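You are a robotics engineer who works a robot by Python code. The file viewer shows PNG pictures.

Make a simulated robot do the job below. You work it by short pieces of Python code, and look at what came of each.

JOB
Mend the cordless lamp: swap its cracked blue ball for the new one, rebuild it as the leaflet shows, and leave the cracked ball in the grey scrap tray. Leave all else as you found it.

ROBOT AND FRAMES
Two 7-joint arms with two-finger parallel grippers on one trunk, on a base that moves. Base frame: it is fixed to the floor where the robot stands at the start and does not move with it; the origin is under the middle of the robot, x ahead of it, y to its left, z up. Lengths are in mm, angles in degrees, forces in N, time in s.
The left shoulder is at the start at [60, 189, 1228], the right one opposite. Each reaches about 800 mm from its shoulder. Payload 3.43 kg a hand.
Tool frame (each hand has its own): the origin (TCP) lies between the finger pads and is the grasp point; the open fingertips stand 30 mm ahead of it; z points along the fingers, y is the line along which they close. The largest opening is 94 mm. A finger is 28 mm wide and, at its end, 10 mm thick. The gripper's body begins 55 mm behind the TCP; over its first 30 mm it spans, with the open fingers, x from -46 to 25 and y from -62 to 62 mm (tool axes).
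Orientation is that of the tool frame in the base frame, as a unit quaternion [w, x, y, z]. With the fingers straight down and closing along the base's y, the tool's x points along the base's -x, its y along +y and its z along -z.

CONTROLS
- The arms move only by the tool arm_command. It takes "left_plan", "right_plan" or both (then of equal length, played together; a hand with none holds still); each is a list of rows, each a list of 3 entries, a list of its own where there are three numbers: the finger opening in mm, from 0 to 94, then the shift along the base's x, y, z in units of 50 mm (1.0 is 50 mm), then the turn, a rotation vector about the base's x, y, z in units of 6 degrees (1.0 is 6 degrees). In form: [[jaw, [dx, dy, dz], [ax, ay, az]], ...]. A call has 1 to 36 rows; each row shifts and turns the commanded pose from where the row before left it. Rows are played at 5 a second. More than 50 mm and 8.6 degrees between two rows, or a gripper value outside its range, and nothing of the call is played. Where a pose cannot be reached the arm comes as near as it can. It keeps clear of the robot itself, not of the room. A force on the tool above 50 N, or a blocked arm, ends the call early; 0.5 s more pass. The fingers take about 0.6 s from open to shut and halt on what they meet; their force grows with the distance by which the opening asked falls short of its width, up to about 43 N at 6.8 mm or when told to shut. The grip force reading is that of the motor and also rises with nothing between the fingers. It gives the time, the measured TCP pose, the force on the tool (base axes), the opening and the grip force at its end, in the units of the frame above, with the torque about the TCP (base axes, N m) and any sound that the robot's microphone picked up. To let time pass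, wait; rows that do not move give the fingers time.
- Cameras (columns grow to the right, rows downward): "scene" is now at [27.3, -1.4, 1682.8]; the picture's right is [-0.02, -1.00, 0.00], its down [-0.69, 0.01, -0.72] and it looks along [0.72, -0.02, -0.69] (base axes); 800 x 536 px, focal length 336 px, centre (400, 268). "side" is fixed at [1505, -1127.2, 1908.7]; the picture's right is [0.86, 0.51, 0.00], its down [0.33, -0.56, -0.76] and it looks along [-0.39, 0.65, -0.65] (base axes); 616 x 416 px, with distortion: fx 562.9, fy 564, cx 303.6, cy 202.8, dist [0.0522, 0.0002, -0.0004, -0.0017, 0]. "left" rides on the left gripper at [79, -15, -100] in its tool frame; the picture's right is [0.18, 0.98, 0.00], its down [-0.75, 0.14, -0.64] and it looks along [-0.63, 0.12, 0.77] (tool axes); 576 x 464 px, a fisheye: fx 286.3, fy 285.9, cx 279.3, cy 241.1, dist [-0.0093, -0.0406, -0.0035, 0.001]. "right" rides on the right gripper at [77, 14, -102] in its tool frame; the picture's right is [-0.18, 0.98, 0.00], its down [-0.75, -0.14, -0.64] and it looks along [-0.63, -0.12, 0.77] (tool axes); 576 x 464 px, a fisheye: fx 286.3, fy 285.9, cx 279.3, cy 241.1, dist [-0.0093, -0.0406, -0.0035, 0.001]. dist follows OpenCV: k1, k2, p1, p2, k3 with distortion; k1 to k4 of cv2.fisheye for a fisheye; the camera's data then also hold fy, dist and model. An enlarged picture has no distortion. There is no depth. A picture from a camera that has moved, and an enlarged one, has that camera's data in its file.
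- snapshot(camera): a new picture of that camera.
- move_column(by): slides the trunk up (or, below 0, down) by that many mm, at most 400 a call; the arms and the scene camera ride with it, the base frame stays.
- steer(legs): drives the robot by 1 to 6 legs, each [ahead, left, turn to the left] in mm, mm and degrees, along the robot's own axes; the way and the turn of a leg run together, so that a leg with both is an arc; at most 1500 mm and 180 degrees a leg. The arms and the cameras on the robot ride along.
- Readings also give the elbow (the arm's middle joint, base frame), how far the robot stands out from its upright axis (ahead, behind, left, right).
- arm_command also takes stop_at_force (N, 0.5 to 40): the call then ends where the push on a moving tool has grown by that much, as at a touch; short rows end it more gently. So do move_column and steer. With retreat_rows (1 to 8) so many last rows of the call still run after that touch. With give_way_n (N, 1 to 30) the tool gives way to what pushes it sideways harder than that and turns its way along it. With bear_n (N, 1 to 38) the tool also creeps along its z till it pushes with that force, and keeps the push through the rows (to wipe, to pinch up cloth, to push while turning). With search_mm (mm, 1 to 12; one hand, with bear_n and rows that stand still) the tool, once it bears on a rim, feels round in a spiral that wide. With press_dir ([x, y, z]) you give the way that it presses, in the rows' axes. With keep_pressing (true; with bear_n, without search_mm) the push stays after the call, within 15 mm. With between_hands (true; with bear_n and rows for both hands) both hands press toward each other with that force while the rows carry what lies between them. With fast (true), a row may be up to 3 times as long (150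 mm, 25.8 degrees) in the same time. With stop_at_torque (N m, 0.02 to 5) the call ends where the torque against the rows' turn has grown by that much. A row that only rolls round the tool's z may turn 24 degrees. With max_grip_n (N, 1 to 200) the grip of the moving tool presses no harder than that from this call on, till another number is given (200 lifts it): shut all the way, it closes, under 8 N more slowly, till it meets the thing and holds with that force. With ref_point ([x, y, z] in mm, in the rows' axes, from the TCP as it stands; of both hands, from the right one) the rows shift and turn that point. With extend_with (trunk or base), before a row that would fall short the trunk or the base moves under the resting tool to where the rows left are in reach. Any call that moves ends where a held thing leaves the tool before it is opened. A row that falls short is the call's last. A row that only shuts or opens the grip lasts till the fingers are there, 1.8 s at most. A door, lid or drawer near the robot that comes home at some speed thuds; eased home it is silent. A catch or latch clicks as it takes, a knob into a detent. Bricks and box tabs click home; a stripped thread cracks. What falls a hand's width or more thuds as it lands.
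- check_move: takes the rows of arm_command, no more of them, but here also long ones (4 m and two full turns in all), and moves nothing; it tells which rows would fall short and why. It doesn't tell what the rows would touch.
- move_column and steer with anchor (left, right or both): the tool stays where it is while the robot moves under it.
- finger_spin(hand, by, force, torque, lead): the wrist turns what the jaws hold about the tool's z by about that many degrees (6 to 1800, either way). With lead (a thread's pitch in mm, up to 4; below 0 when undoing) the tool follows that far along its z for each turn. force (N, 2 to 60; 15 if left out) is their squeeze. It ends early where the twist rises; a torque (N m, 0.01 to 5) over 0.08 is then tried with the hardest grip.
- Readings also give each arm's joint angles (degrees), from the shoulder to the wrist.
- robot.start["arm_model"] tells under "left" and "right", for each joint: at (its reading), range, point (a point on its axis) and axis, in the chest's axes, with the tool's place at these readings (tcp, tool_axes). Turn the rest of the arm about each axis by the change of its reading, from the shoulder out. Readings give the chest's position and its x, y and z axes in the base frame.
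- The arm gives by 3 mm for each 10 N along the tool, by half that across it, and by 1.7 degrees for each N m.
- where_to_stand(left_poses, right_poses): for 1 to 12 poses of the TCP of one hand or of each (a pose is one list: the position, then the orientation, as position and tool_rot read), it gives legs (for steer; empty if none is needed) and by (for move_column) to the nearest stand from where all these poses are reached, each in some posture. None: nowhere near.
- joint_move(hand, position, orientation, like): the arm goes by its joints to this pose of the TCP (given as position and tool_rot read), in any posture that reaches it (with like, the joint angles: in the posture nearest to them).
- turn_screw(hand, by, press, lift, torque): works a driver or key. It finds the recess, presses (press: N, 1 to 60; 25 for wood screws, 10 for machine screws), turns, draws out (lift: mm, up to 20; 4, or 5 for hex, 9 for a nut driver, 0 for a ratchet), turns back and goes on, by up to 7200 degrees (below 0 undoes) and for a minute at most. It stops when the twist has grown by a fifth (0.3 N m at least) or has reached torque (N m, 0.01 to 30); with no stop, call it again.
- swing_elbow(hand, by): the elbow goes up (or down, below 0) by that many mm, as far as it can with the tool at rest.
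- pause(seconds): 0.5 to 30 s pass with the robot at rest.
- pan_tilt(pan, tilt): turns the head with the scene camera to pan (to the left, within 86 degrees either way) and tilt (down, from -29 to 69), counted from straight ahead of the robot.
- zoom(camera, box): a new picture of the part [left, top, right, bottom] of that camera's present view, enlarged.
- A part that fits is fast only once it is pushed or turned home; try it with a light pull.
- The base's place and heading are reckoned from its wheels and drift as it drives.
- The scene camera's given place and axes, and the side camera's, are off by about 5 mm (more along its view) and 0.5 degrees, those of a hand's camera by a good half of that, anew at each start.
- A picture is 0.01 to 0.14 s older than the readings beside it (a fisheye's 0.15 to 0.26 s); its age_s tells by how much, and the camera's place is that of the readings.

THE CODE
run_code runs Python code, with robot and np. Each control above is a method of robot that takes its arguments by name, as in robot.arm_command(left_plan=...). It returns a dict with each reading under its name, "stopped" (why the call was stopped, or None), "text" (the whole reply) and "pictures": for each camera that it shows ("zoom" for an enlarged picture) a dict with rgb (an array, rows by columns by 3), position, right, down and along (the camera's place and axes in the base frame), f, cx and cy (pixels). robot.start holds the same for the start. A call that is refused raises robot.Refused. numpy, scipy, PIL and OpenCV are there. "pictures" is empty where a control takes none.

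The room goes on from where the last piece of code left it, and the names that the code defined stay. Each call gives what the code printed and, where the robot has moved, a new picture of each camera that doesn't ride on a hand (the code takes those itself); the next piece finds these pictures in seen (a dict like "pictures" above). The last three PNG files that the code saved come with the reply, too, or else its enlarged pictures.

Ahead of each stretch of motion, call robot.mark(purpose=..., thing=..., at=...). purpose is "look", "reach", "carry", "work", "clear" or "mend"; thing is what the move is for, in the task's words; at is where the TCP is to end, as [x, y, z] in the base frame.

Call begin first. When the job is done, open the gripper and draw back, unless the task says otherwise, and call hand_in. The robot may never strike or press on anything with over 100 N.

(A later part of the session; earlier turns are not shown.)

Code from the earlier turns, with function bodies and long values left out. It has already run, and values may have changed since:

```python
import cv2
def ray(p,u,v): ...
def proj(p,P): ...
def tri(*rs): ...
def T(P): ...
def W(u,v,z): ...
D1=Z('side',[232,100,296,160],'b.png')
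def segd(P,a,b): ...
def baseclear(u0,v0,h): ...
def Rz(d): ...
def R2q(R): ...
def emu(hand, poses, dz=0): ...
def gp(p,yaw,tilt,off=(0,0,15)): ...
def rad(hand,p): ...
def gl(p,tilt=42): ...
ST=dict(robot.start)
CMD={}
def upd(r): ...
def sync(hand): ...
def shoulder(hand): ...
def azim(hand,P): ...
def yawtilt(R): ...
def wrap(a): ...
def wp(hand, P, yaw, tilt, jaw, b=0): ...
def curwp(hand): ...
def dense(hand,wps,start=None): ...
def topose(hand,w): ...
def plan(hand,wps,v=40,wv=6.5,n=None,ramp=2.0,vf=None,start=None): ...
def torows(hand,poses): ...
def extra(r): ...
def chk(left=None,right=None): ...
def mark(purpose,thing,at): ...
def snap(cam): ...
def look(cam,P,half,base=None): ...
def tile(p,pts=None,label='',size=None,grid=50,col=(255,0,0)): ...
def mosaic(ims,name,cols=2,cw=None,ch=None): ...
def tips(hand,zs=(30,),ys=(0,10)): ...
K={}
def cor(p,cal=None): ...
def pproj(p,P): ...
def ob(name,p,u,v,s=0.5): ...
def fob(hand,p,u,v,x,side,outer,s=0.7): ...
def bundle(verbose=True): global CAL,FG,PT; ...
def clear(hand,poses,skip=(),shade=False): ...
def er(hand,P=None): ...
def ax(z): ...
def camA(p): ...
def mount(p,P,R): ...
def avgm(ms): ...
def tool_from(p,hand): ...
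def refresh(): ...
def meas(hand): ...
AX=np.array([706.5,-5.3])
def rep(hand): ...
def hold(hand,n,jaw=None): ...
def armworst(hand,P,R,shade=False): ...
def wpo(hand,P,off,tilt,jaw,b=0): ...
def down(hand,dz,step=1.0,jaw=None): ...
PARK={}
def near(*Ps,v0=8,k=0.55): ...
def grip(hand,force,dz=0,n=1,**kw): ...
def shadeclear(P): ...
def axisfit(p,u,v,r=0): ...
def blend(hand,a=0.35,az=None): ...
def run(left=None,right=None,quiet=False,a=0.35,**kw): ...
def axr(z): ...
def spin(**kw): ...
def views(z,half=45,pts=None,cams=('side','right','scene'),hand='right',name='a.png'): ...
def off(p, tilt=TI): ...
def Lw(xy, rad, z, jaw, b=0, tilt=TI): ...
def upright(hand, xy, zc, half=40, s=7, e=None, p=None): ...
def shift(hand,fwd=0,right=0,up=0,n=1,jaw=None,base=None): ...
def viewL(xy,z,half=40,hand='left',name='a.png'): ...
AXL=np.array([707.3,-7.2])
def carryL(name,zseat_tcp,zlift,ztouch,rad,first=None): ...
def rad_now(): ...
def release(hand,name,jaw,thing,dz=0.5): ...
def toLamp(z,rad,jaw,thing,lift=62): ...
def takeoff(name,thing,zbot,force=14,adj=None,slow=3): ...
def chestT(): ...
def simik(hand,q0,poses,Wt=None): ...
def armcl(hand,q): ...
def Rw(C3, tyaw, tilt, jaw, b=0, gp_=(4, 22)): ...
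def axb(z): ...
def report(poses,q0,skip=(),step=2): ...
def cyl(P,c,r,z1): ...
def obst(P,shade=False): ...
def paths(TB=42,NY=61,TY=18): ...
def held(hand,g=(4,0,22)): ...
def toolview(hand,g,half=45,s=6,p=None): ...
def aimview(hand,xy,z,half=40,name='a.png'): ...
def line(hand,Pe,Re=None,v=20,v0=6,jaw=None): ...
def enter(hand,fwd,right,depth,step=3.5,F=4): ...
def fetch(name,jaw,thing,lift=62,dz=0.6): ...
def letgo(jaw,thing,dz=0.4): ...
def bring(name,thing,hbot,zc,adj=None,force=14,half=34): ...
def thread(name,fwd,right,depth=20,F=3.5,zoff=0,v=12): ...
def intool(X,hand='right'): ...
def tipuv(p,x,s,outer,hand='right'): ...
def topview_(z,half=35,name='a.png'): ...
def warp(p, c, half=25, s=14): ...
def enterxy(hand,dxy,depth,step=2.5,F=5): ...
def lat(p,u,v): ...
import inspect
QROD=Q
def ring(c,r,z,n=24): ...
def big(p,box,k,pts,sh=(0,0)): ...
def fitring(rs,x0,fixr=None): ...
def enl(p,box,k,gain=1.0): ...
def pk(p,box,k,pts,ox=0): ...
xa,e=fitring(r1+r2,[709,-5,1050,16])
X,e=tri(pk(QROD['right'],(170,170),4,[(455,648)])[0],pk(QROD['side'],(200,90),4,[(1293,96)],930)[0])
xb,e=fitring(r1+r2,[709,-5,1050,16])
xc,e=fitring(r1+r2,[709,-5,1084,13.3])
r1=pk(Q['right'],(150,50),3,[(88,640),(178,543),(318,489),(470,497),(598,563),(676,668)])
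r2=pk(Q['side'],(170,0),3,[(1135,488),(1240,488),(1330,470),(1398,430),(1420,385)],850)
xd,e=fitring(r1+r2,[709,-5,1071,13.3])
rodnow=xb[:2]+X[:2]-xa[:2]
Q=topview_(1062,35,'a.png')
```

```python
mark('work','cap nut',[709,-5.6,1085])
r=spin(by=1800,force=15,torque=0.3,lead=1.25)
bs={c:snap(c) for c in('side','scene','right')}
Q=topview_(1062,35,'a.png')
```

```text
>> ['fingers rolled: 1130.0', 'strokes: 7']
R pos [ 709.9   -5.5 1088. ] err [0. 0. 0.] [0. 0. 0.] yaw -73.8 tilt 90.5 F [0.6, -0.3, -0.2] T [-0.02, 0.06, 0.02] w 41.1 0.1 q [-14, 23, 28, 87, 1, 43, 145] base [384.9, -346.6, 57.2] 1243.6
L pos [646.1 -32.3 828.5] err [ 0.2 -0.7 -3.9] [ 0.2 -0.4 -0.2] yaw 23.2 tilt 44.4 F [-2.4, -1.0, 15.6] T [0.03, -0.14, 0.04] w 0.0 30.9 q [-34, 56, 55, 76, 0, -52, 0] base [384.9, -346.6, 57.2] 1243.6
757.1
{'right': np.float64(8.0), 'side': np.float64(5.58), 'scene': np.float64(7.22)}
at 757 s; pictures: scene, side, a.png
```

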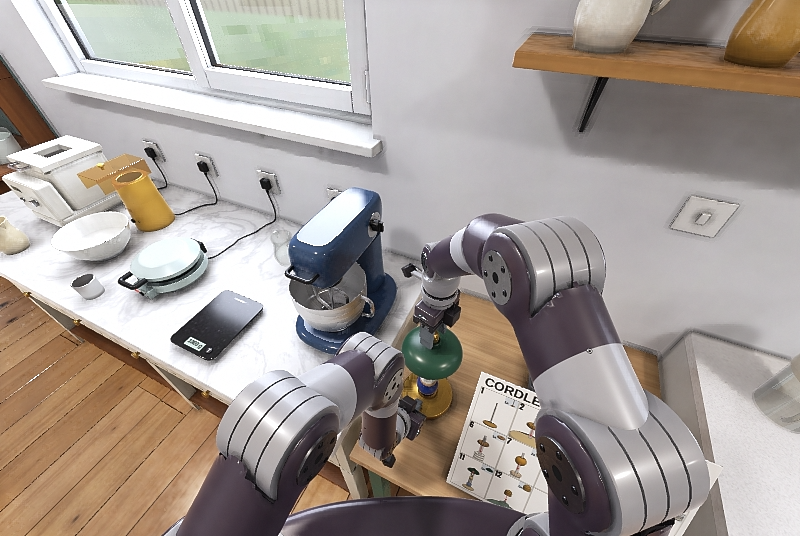

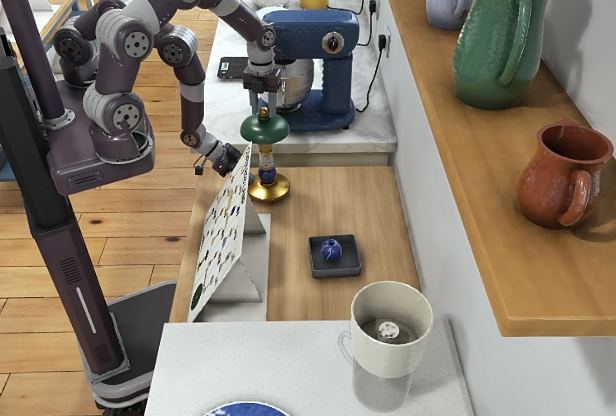

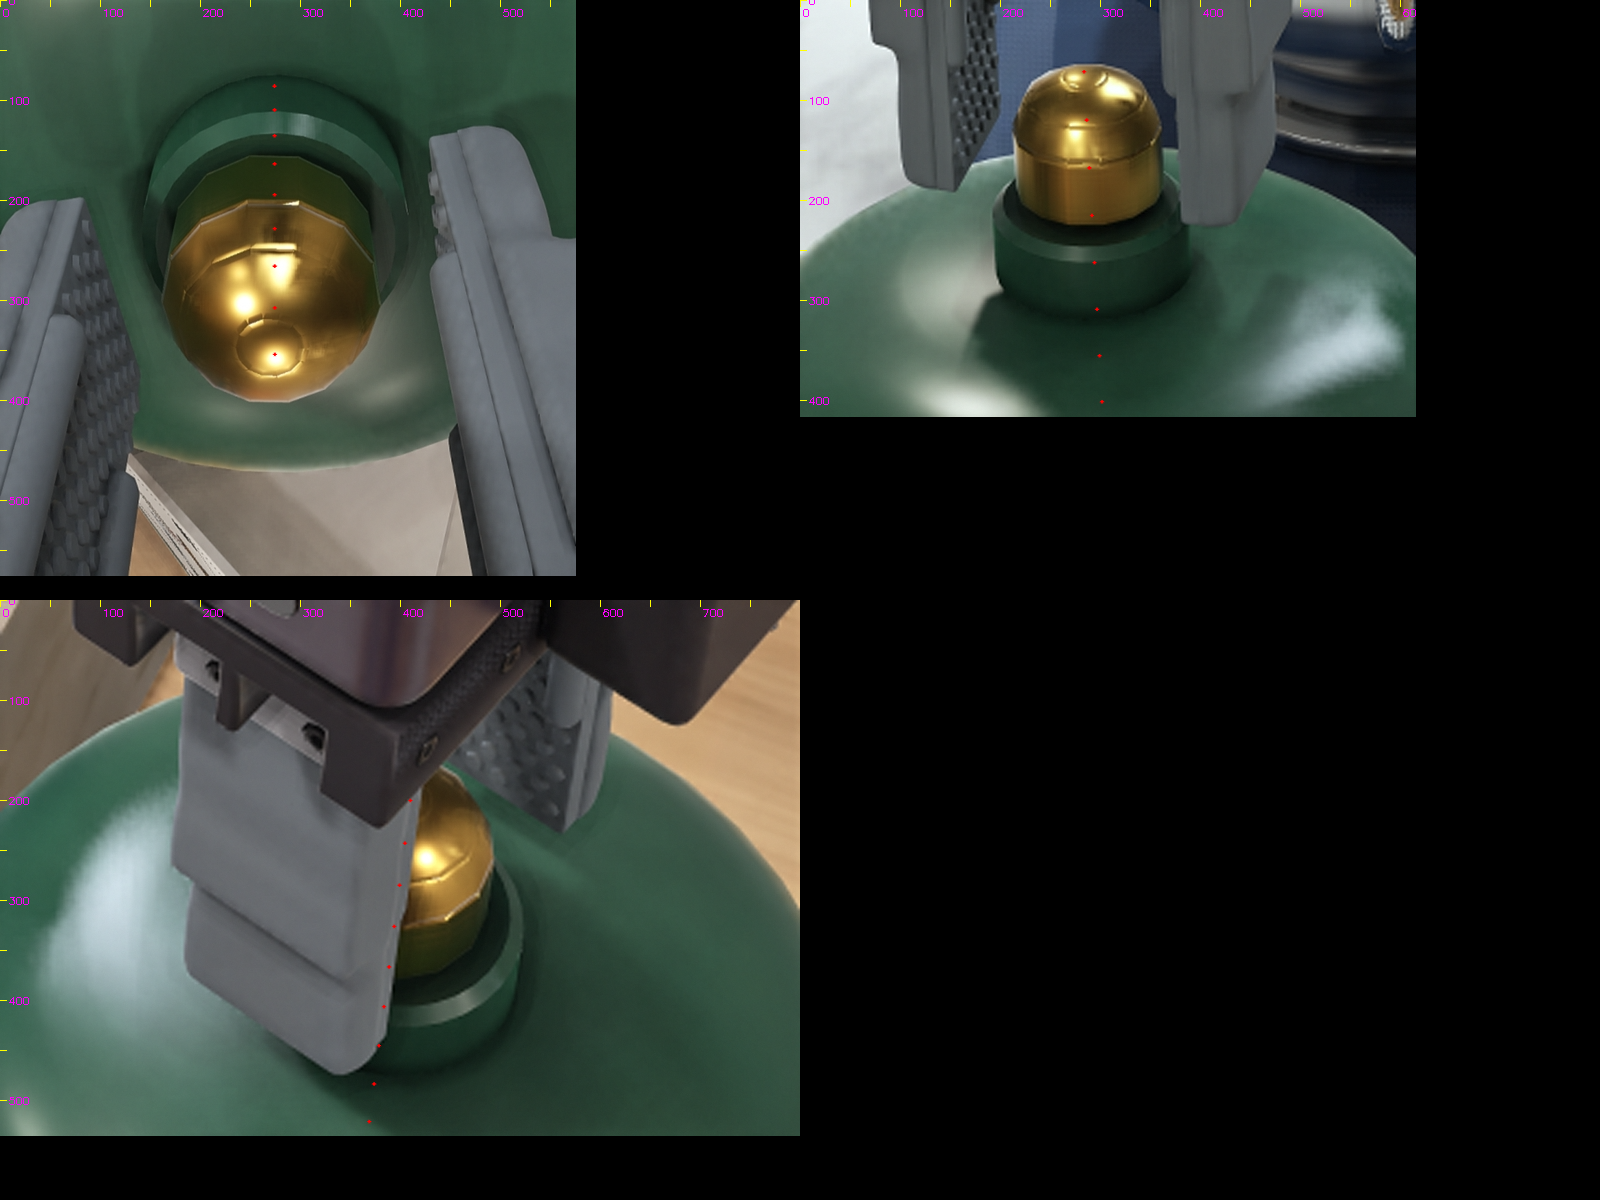

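```python
mark('work','cap nut',[709,-5.6,1086])
r=spin(by=1080,force=15,torque=0.3,lead=1.25)
bs={c:snap(c) for c in('side','scene','right')}
Q=topview_(1062,35,'a.png')
```

```text
>> ['fingers rolled: 487.0', 'strokes: 5', 'stopped: the twist at the wrist rose to the torque asked for']
R pos [ 710.7   -6.  1087.1] err [0. 0. 0.] [0. 0. 0.] yaw -27.1 tilt 90.5 F [0.1, 0.6, -0.3] T [0.04, 0.02, 0.01] w 40.7 0.1 q [-14, 23, 27, 87, 1, 43, 98] base [384.9, -346.7, 57.2] 1243.6
L pos [646.8 -32.1 828.3] err [ 0.9 -0.6 -4.1] [ 0.3 -0.4 -0.1] yaw 23.2 tilt 44.4 F [-1.2, -1.2, 15.2] T [0.03, -0.11, 0.01] w 0.0 30.9 q [-34, 56, 55, 76, 0, -52, 0] base [384.9, -346.7, 57.2] 1243.6
802.8
{'right': np.float64(7.99), 'side': np.float64(5.58), 'scene': np.float64(7.22)}
at 803 s; pictures: scene, side, a.png
```

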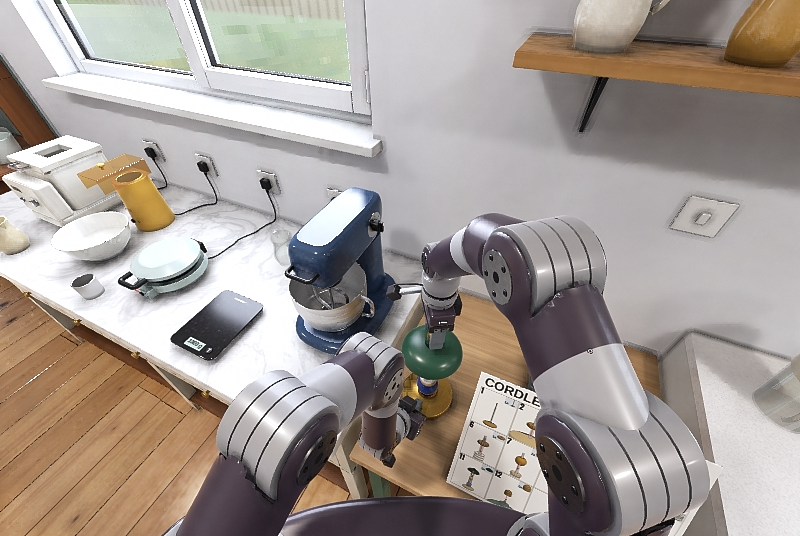

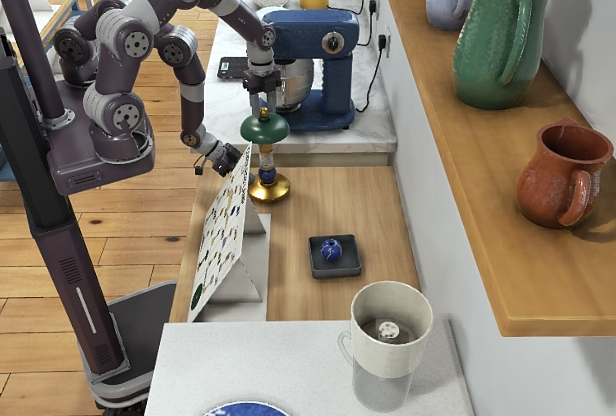

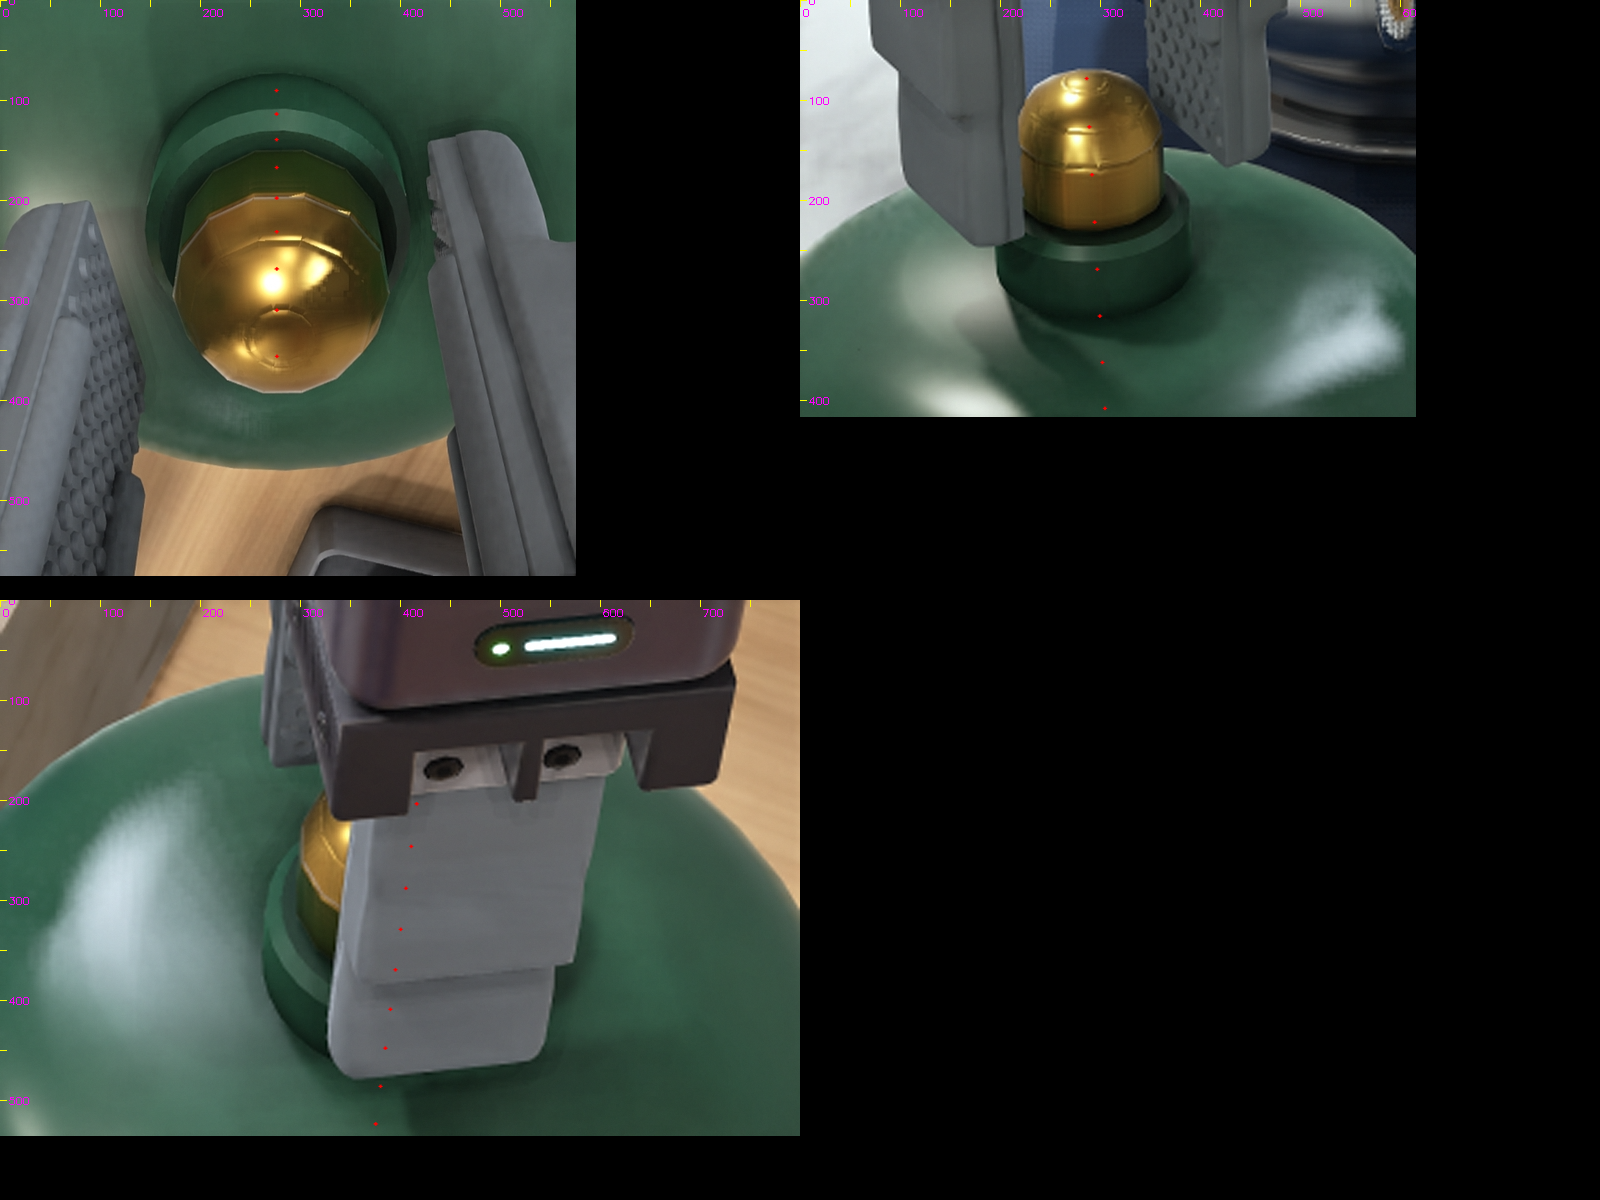

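```python
print(K['finside'].keys() if isinstance(K['finside'],dict) else type(K['finside']))
p0=K['finside']; p0.setdefault('cam','side')
mosaic([warp(p0,ax(1058),28,11),warp(Q['side'],ax(1058),28,11)],'a.png')
sync('left'); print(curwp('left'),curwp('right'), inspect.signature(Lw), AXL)
PL=CMD['left'][0].copy(); PR=CMD['right'][0].copy(); cl=curwp('left'); cr=curwp('right')
e=er('left',PL[:2]); print(e)
wl=[wpo('left',PL+[0,0,18]-e*6,cl[3],45,0,10),wpo('left',PL+[0,0,60]-e*70,0,45,30,30),wpo('left',PL+[0,0,120]-e*130,0,45,60)]
wr=[wpo('right',PR+[0,0,50],cr[3],90,50,20),wpo('right',W(330,-250,1140),-70,90,60)]
pll=plan('left',wl,vf=near(PL)); plr=plan('right',wr,vf=near(PR)); n=max(len(pll),len(plr))
pll=plan('left',wl,vf=near(PL),n=n); plr=plan('right',wr,vf=near(PR),n=n)
print(n,chk(left=pll,right=plr)); print(clear('left',pll,skip=('capnut',),shade=True)); print(clear('right',plr,skip=('capnut',),shade=True))
print([T(p[0]).round().tolist() for p in pll]); print([T(p[0]).round().tolist() for p in plr])
```

```text
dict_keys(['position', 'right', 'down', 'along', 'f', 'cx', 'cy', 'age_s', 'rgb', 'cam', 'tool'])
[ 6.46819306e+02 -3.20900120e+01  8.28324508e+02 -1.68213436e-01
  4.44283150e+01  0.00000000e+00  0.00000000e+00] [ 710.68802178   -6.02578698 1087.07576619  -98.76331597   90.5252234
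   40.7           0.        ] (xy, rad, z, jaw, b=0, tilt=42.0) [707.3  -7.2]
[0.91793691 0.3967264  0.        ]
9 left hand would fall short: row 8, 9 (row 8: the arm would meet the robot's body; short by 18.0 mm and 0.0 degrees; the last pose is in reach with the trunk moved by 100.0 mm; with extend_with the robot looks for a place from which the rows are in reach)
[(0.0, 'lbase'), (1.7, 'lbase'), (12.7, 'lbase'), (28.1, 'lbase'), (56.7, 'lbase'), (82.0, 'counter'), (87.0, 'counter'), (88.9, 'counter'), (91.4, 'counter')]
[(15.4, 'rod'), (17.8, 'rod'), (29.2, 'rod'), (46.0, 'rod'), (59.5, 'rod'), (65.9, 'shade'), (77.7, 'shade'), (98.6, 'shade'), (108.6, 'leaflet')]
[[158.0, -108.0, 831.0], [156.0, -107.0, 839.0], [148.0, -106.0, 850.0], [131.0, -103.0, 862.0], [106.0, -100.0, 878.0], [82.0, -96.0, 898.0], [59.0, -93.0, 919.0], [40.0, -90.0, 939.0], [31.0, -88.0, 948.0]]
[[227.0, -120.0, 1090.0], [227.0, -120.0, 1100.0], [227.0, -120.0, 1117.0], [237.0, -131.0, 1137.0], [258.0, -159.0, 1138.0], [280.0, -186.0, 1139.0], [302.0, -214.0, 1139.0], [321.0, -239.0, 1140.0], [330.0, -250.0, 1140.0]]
at 803 s; pictures: scene, side, a.png
```

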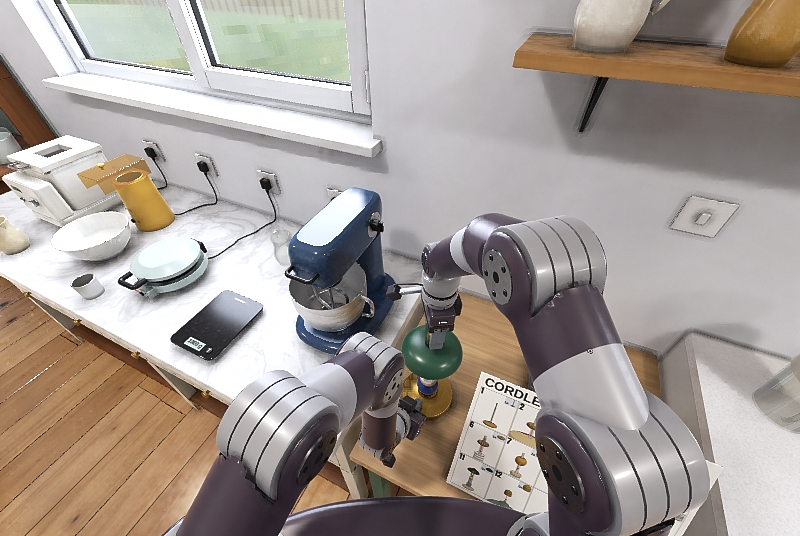

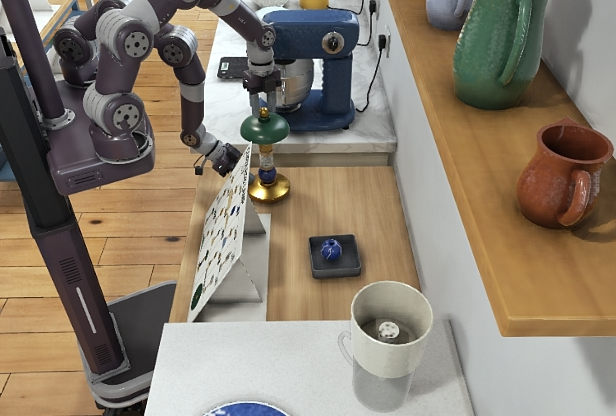

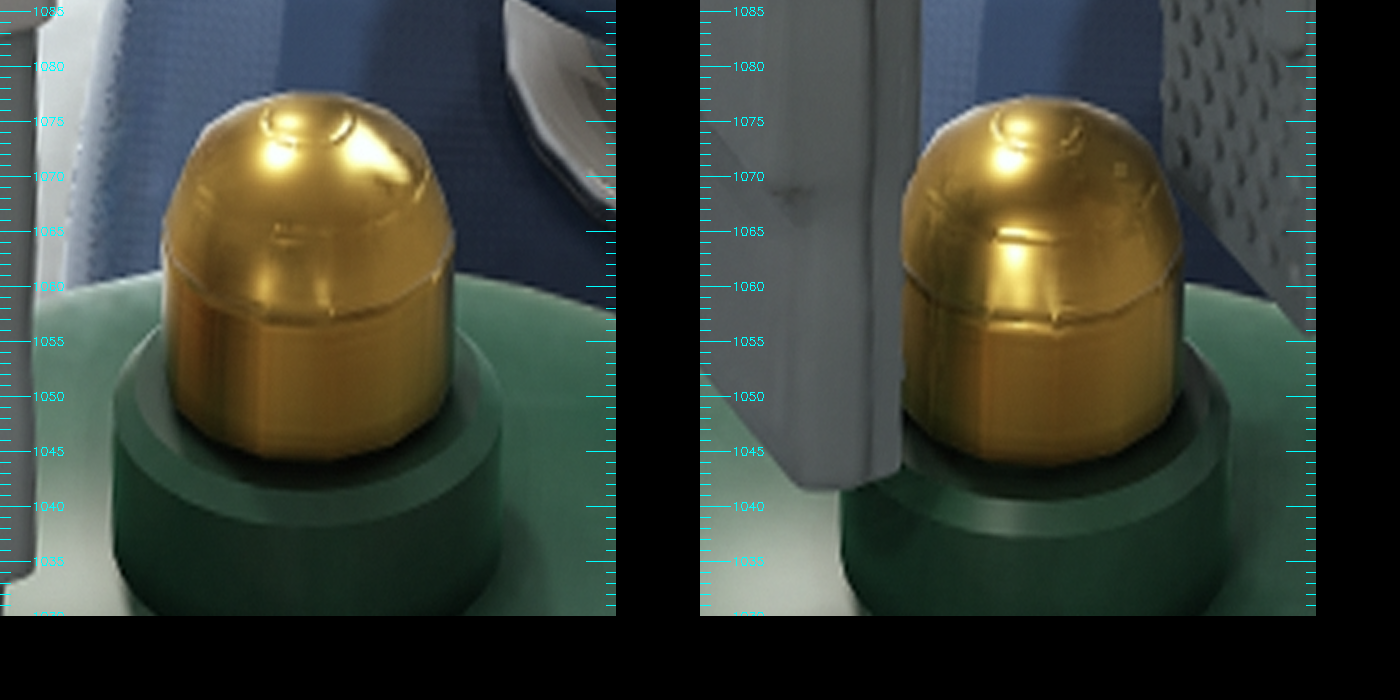

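```python
nl=np.array([-e[1],e[0],0])
wl=[wpo('left',PL+[0,0,18]-e*6,cl[3],44.4,0,10),wpo('left',PL+[0,0,60]-e*60+nl*10,0,45,30,30),wpo('left',PL+[0,0,135]-e*95+nl*75,0,45,60)]
wr=[wpo('right',PR+[0,0,50],cr[3],90,50,20),wpo('right',W(330,-250,1140),-90,90,60)]
pll=plan('left',wl,vf=near(PL)); plr=plan('right',wr,vf=near(PR)); n=max(len(pll),len(plr))
pll=plan('left',wl,vf=near(PL),n=n); plr=plan('right',wr,vf=near(PR),n=n)
print(n,chk(left=pll,right=plr)); print(clear('left',pll,skip=('capnut',),shade=True)); print(clear('right',plr,skip=('capnut',),shade=True))
print([T(p[0]).round().tolist()+[round(p[2])] for p in pll])
for h_,p_ in(('left',pll),('right',plr)):
    try:
        qs=simik(h_,np.array(ST[h_+'_joint angles'],float),p_)
        print(h_,[armcl(h_,q[0] if isinstance(q,tuple) else q) for q in qs])
    except Exception as ex: print(h_,'err',ex)
```

```text
9 every row is in reach
[(0.0, 'lbase'), (2.4, 'lbase'), (14.4, 'lbase'), (32.3, 'lbase'), (62.3, 'lbase'), (63.9, 'counter'), (54.5, 'counter'), (64.5, 'counter'), (72.4, 'shade')]
[(15.4, 'rod'), (17.8, 'rod'), (29.2, 'rod'), (45.8, 'rod'), (57.4, 'rod'), (65.6, 'shade'), (74.0, 'shade'), (90.9, 'shade'), (100.2, 'shade')]
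[[158.0, -108.0, 831.0, 0], [156.0, -107.0, 839.0, 0], [147.0, -105.0, 851.0, 4], [130.0, -99.0, 866.0, 14], [108.0, -88.0, 886.0, 27], [94.0, -69.0, 910.0, 38], [87.0, -48.0, 933.0, 48], [80.0, -28.0, 954.0, 56], [77.0, -19.0, 963.0, 60]]
left [(113.2, 'counter'), (119.1, 'counter'), (127.2, 'counter'), (136.4, 'counter'), (150.8, 'counter'), (167.9, 'counter'), (186.2, 'counter'), (190.5, 'mixer'), (192.4, 'mixer')]
right [(183.3, 'rod'), (193.1, 'rod'), (206.1, 'mixer'), (225.2, 'mixer'), (236.1, 'rod'), (245.4, 'rod'), (258.4, 'rod'), (273.0, 'rod'), (274.9, 'wall')]
at 803 s; pictures: scene, side
```

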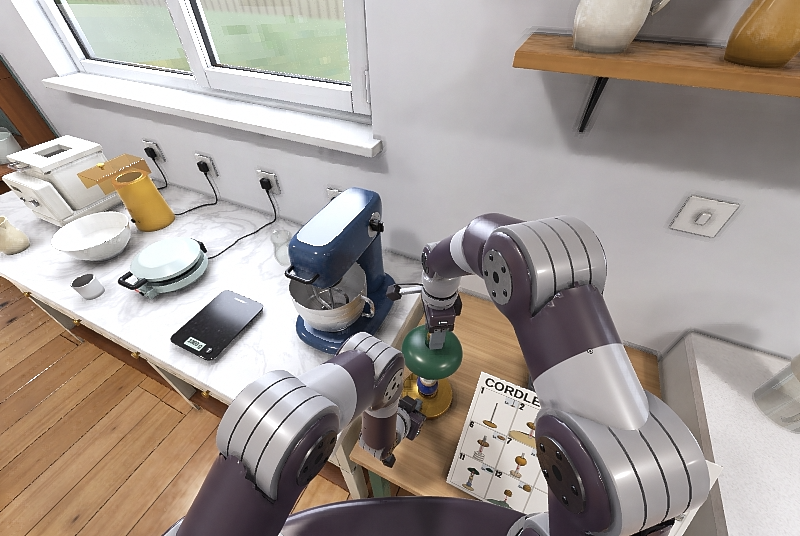

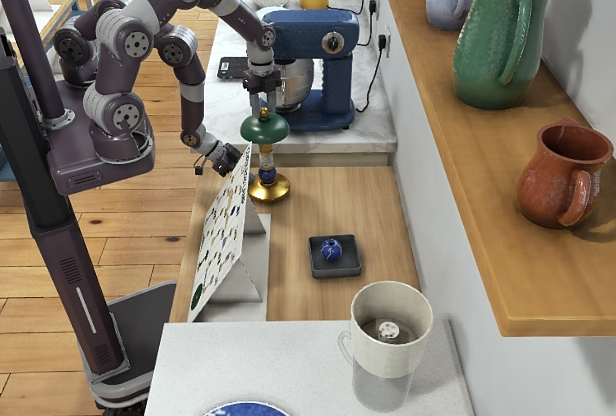

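```python
ok=None
for back,side,upz in((125,100,125),(110,90,130),(95,75,135)):
    wl=[wpo('left',PL+[0,0,24],cl[3],44.4,0,8),wpo('left',PL+[0,0,62]-e*60+nl*10,0,45,30,30),wpo('left',PL+[0,0,upz]-e*back+nl*side,0,45,60)]
    n=max(len(plan('left',wl,vf=near(PL))),len(plan('right',wr,vf=near(PR))))
    pll=plan('left',wl,vf=near(PL),n=n); plr=plan('right',wr,vf=near(PR),n=n)
    t=chk(left=pll,right=plr); cl_=clear('left',pll,skip=('capnut',),shade=True); print(back,t,cl_)
    if t.startswith('every') and min(c_[0] for c_ in cl_[4:])>35: ok=True; break
if ok:
    mark('clear','lamp',plr[-1][0])
    r=run(left=pll,right=plr)
    bs={c:snap(c) for c in('side','scene','right','left')}
    F={c:look(c,ax(930),170,bs[c]) for c in('side','scene','left')}
    F['tray']=look('side',PARK['cracked'][0]-[0,0,20],90,bs['side'])
    mosaic([F[c]['rgb'] for c in F],'a.png')
```

```text
125 every row is in reach [(0.0, 'lbase'), (5.1, 'lbase'), (20.5, 'lbase'), (39.2, 'lbase'), (70.7, 'counter'), (50.9, 'counter'), (41.4, 'counter'), (55.9, 'counter'), (63.2, 'counter')]
L pos [492.3   8.3 945.6] err [-0.1 -1.8 -7.7] [-0.5  0.6 -0. ] yaw 42.1 tilt 45.8 F [-0.3, -0.3, 0.5] T [-0.03, -0.02, -0.01] w 60.1 0.0 q [-16, 23, 65, 112, 0, -64, 0] base [384.9, -346.6, 57.2] 1243.2
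R pos [ 867.1  -61.5 1141.5] err [0.2 0.8 1.5] [-0.1  0.1  0.1] yaw -40.1 tilt 90.0 F [0.6, -0.1, -0.1] T [0.02, 0.01, -0.04] w 59.5 0.1 q [8, 24, 21, 80, 0, 54, 90] base [384.9, -346.6, 57.2] 1243.2
at 806 s; pictures: scene, side, a.png
```

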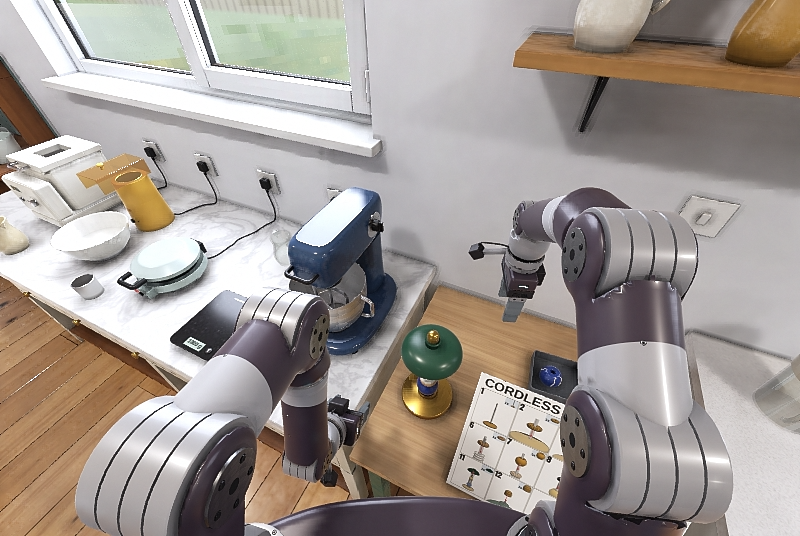

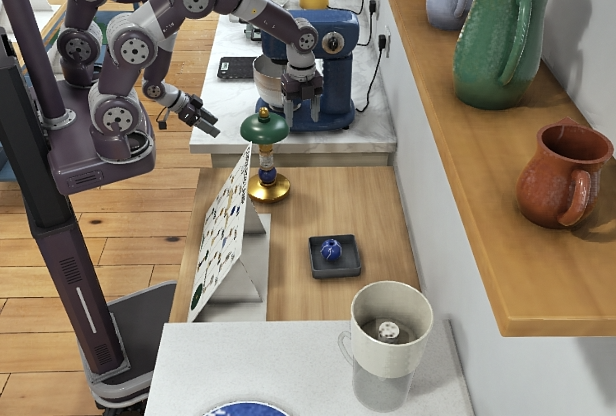

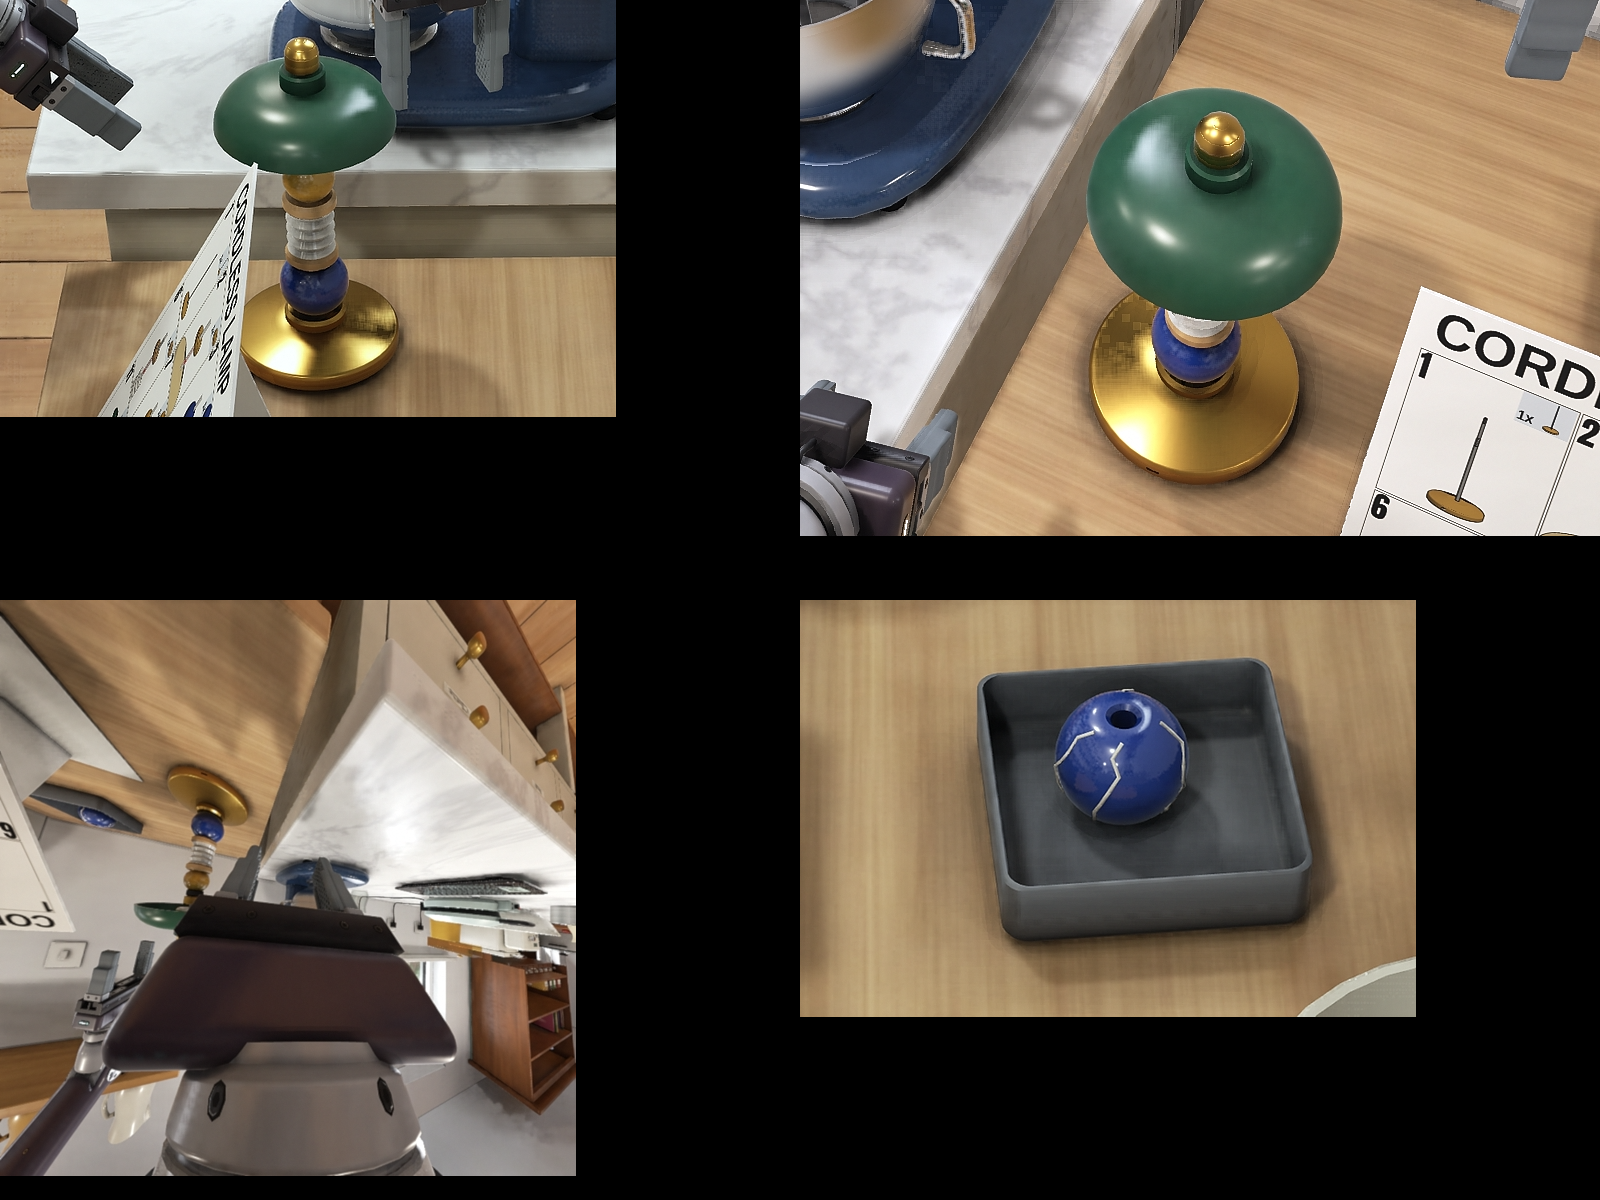

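```python
s0=robot.start['pictures']['side']['rgb']; s1=bs['side']['rgb']
d=np.abs(cv2.GaussianBlur(s0,(3,3),0).astype(int)-cv2.GaussianBlur(s1,(3,3),0).astype(int)).max(2)
mosaic([s0,s1,np.repeat(np.clip(d*3,0,255).astype(np.uint8)[...,None],3,2)],'a.png',cw=616,ch=416)
pL=look('left',ax(900),110,bs['left']); pS=look('side',ax(880),85,bs['side'])
mosaic([np.ascontiguousarray(pL['rgb'][::-1,::-1]),pS['rgb']],'b.png')
print([ (k,type(v).__name__) for k,v in K.items()][:60]); print(type(D1), D1.keys() if isinstance(D1,dict) else '')
```

```text
[('sR', 'dict'), ('sL', 'dict'), ('dR', 'dict'), ('dL', 'dict'), ('rR', 'dict'), ('lL', 'dict'), ('finscene', 'dict'), ('finside', 'dict'), ('finright', 'dict'), ('cbscene', 'dict'), ('cbleft', 'dict'), ('cbright', 'dict'), ('blscene', 'dict'), ('blright', 'dict'), ('ccscene', 'dict'), ('ccleft', 'dict'), ('ccside', 'dict')]
<class 'dict'> dict_keys(['position', 'right', 'down', 'along', 'f', 'cx', 'cy', 'age_s', 'rgb', 'cam', 'tool'])
at 806 s; pictures: a.png, b.png
```

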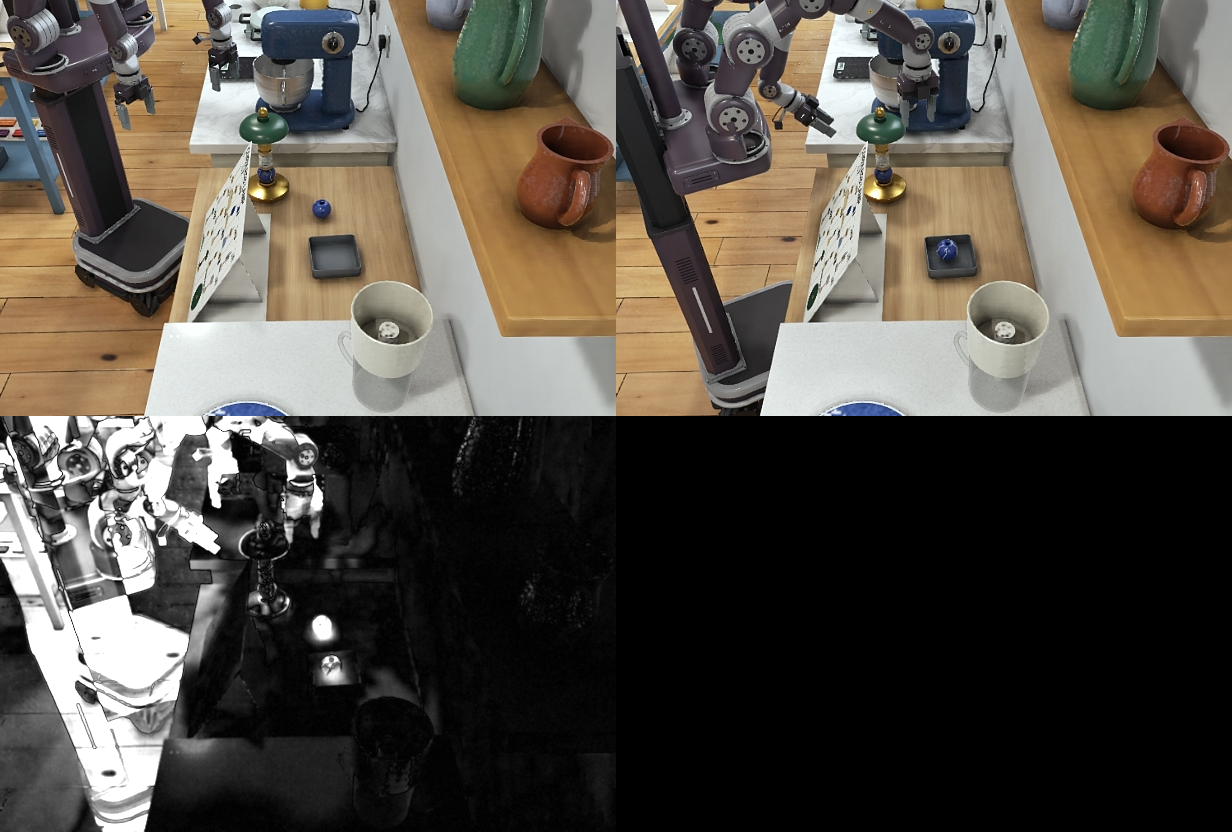

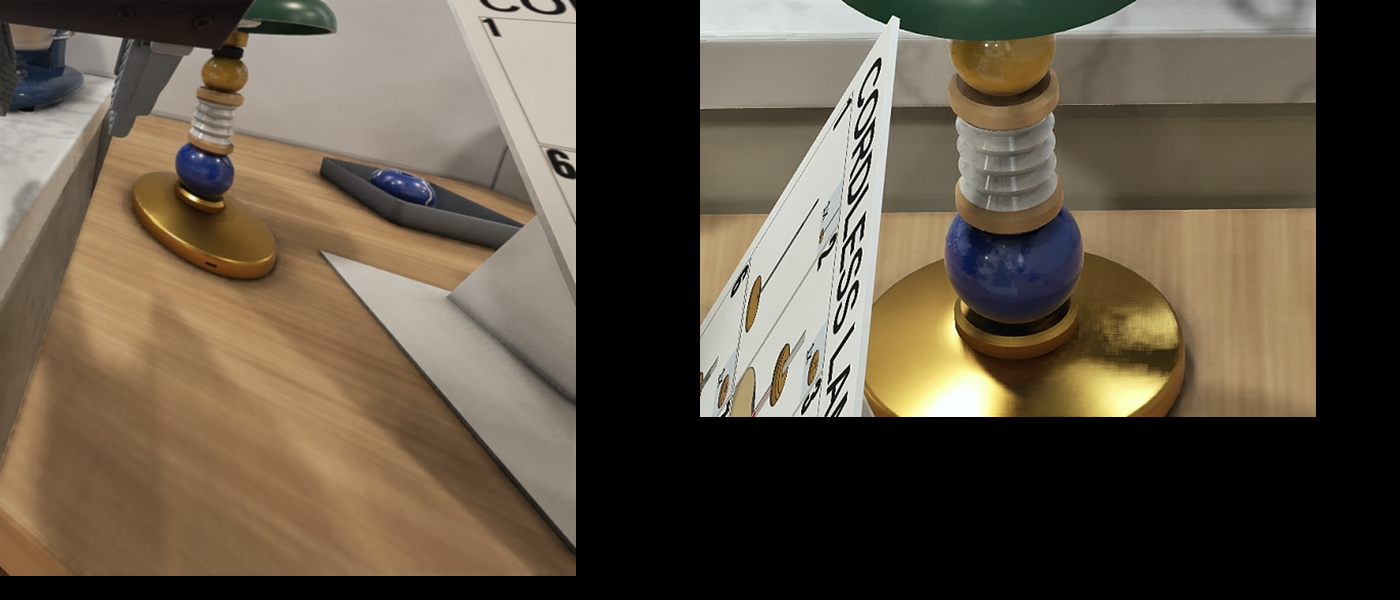

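```python
ims=[]
now=look('scene',ax(790),90,bs['scene'])
def topwarp(p,z=790,half=85,s=3):
    q=cor(p); a,b=np.meshgrid(np.arange(-half,half,1/s),np.arange(half,-half,-1/s))
    P=np.stack([AX[0]+a,AX[1]+b,np.full(a.shape,z)],-1)
    uv=proj(q,P.reshape(-1,3)).reshape(a.shape+(2,)).astype(np.float32)
    return cv2.remap(p['rgb'],uv[...,0],uv[...,1],cv2.INTER_CUBIC)
st=dict(robot.start['pictures']['scene']); st['cam']='scene'; st['tool']=None
for nm,p in [('now',now),('start',st),('D1',D1)]+[(k,K[k]) for k in('sL','dL','lL','cbscene','blscene','cbleft')]:
    try:
        im=topwarp(p).copy(); cv2.putText(im,nm,(5,20),0,0.6,(255,0,0)); ims.append(im)
    except Exception as ex: print(nm,ex)
mosaic(ims,'a.png',cols=3,cw=512,ch=512)
```

```text
at 806 s; pictures: a.png
```

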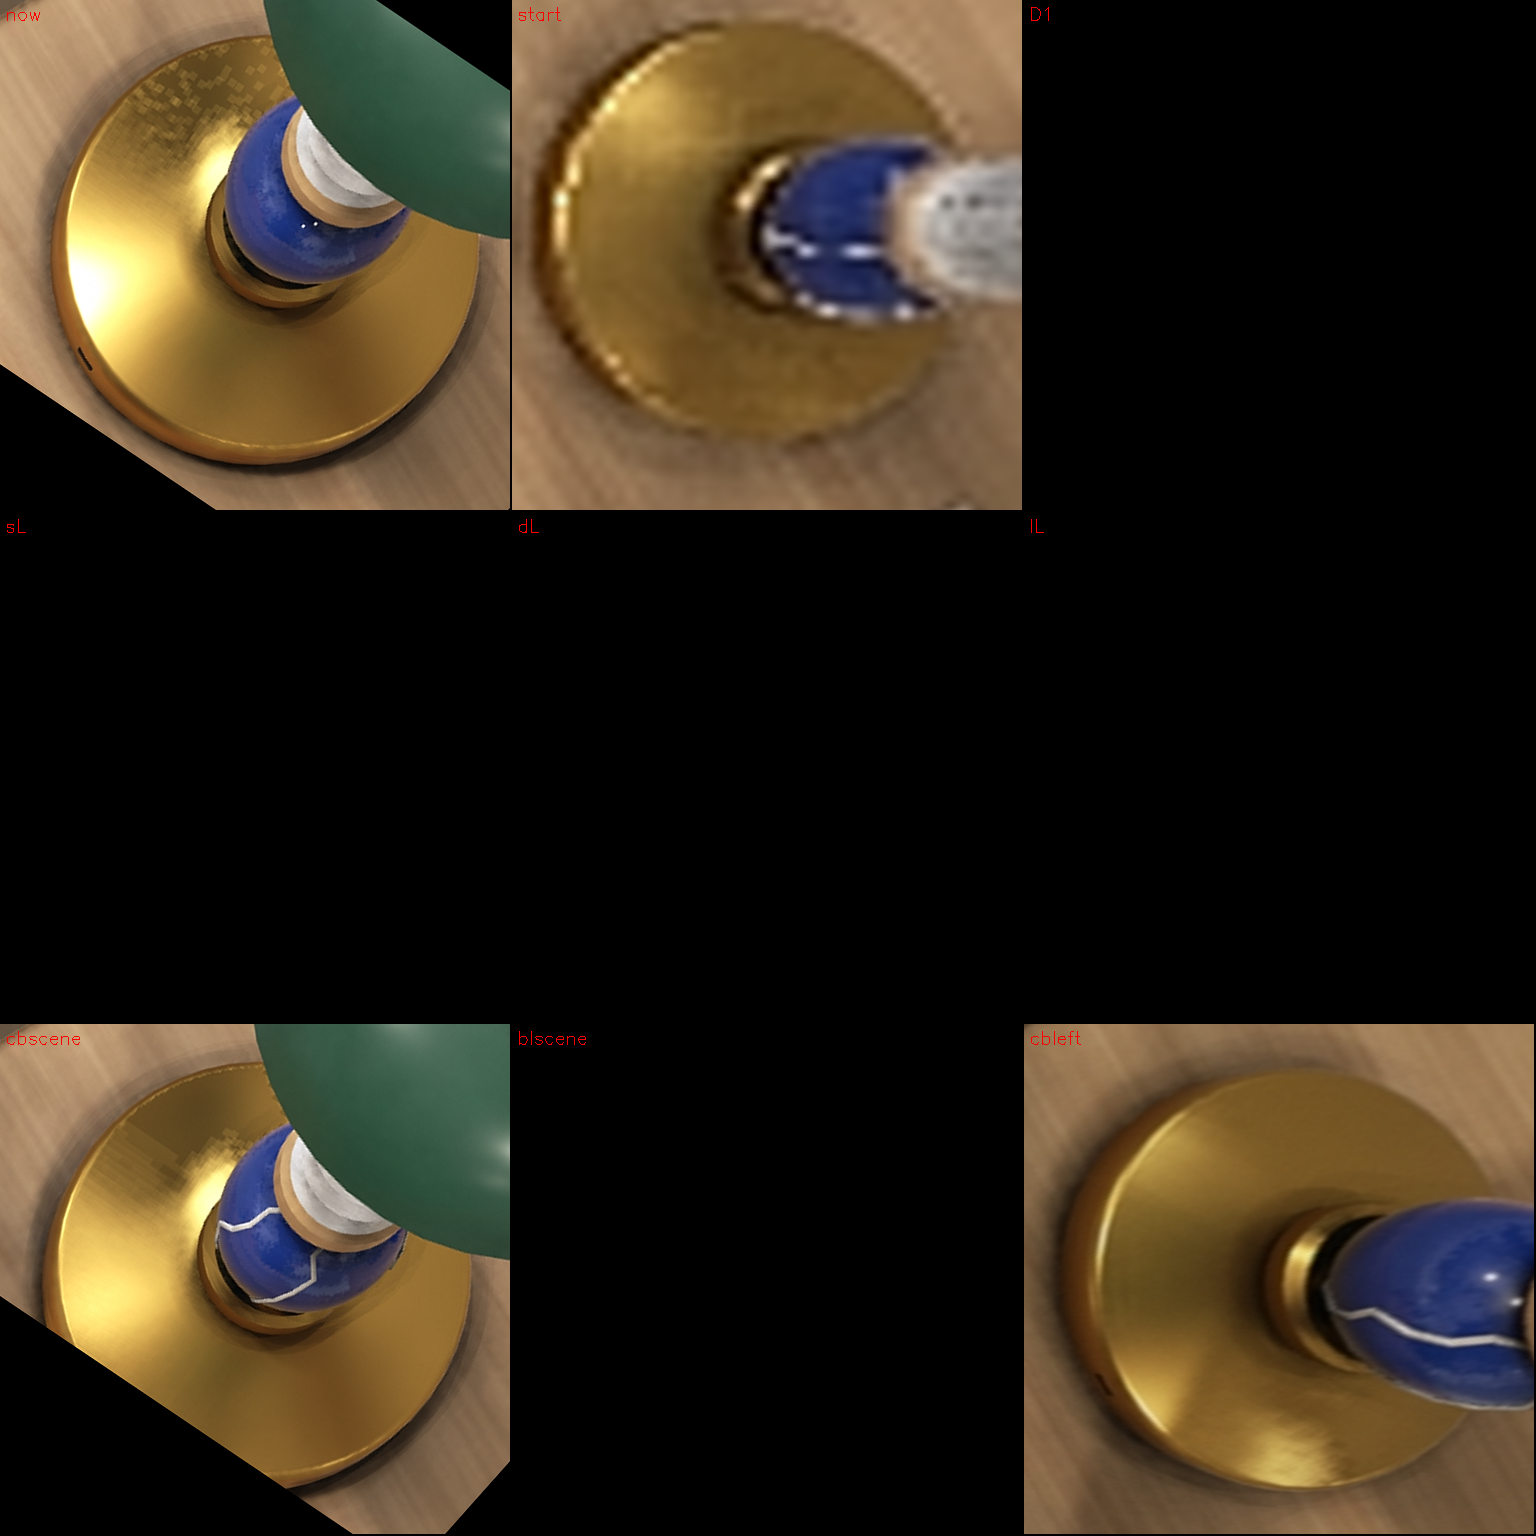

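Request:
hand_in()

```text
Handed in.
```

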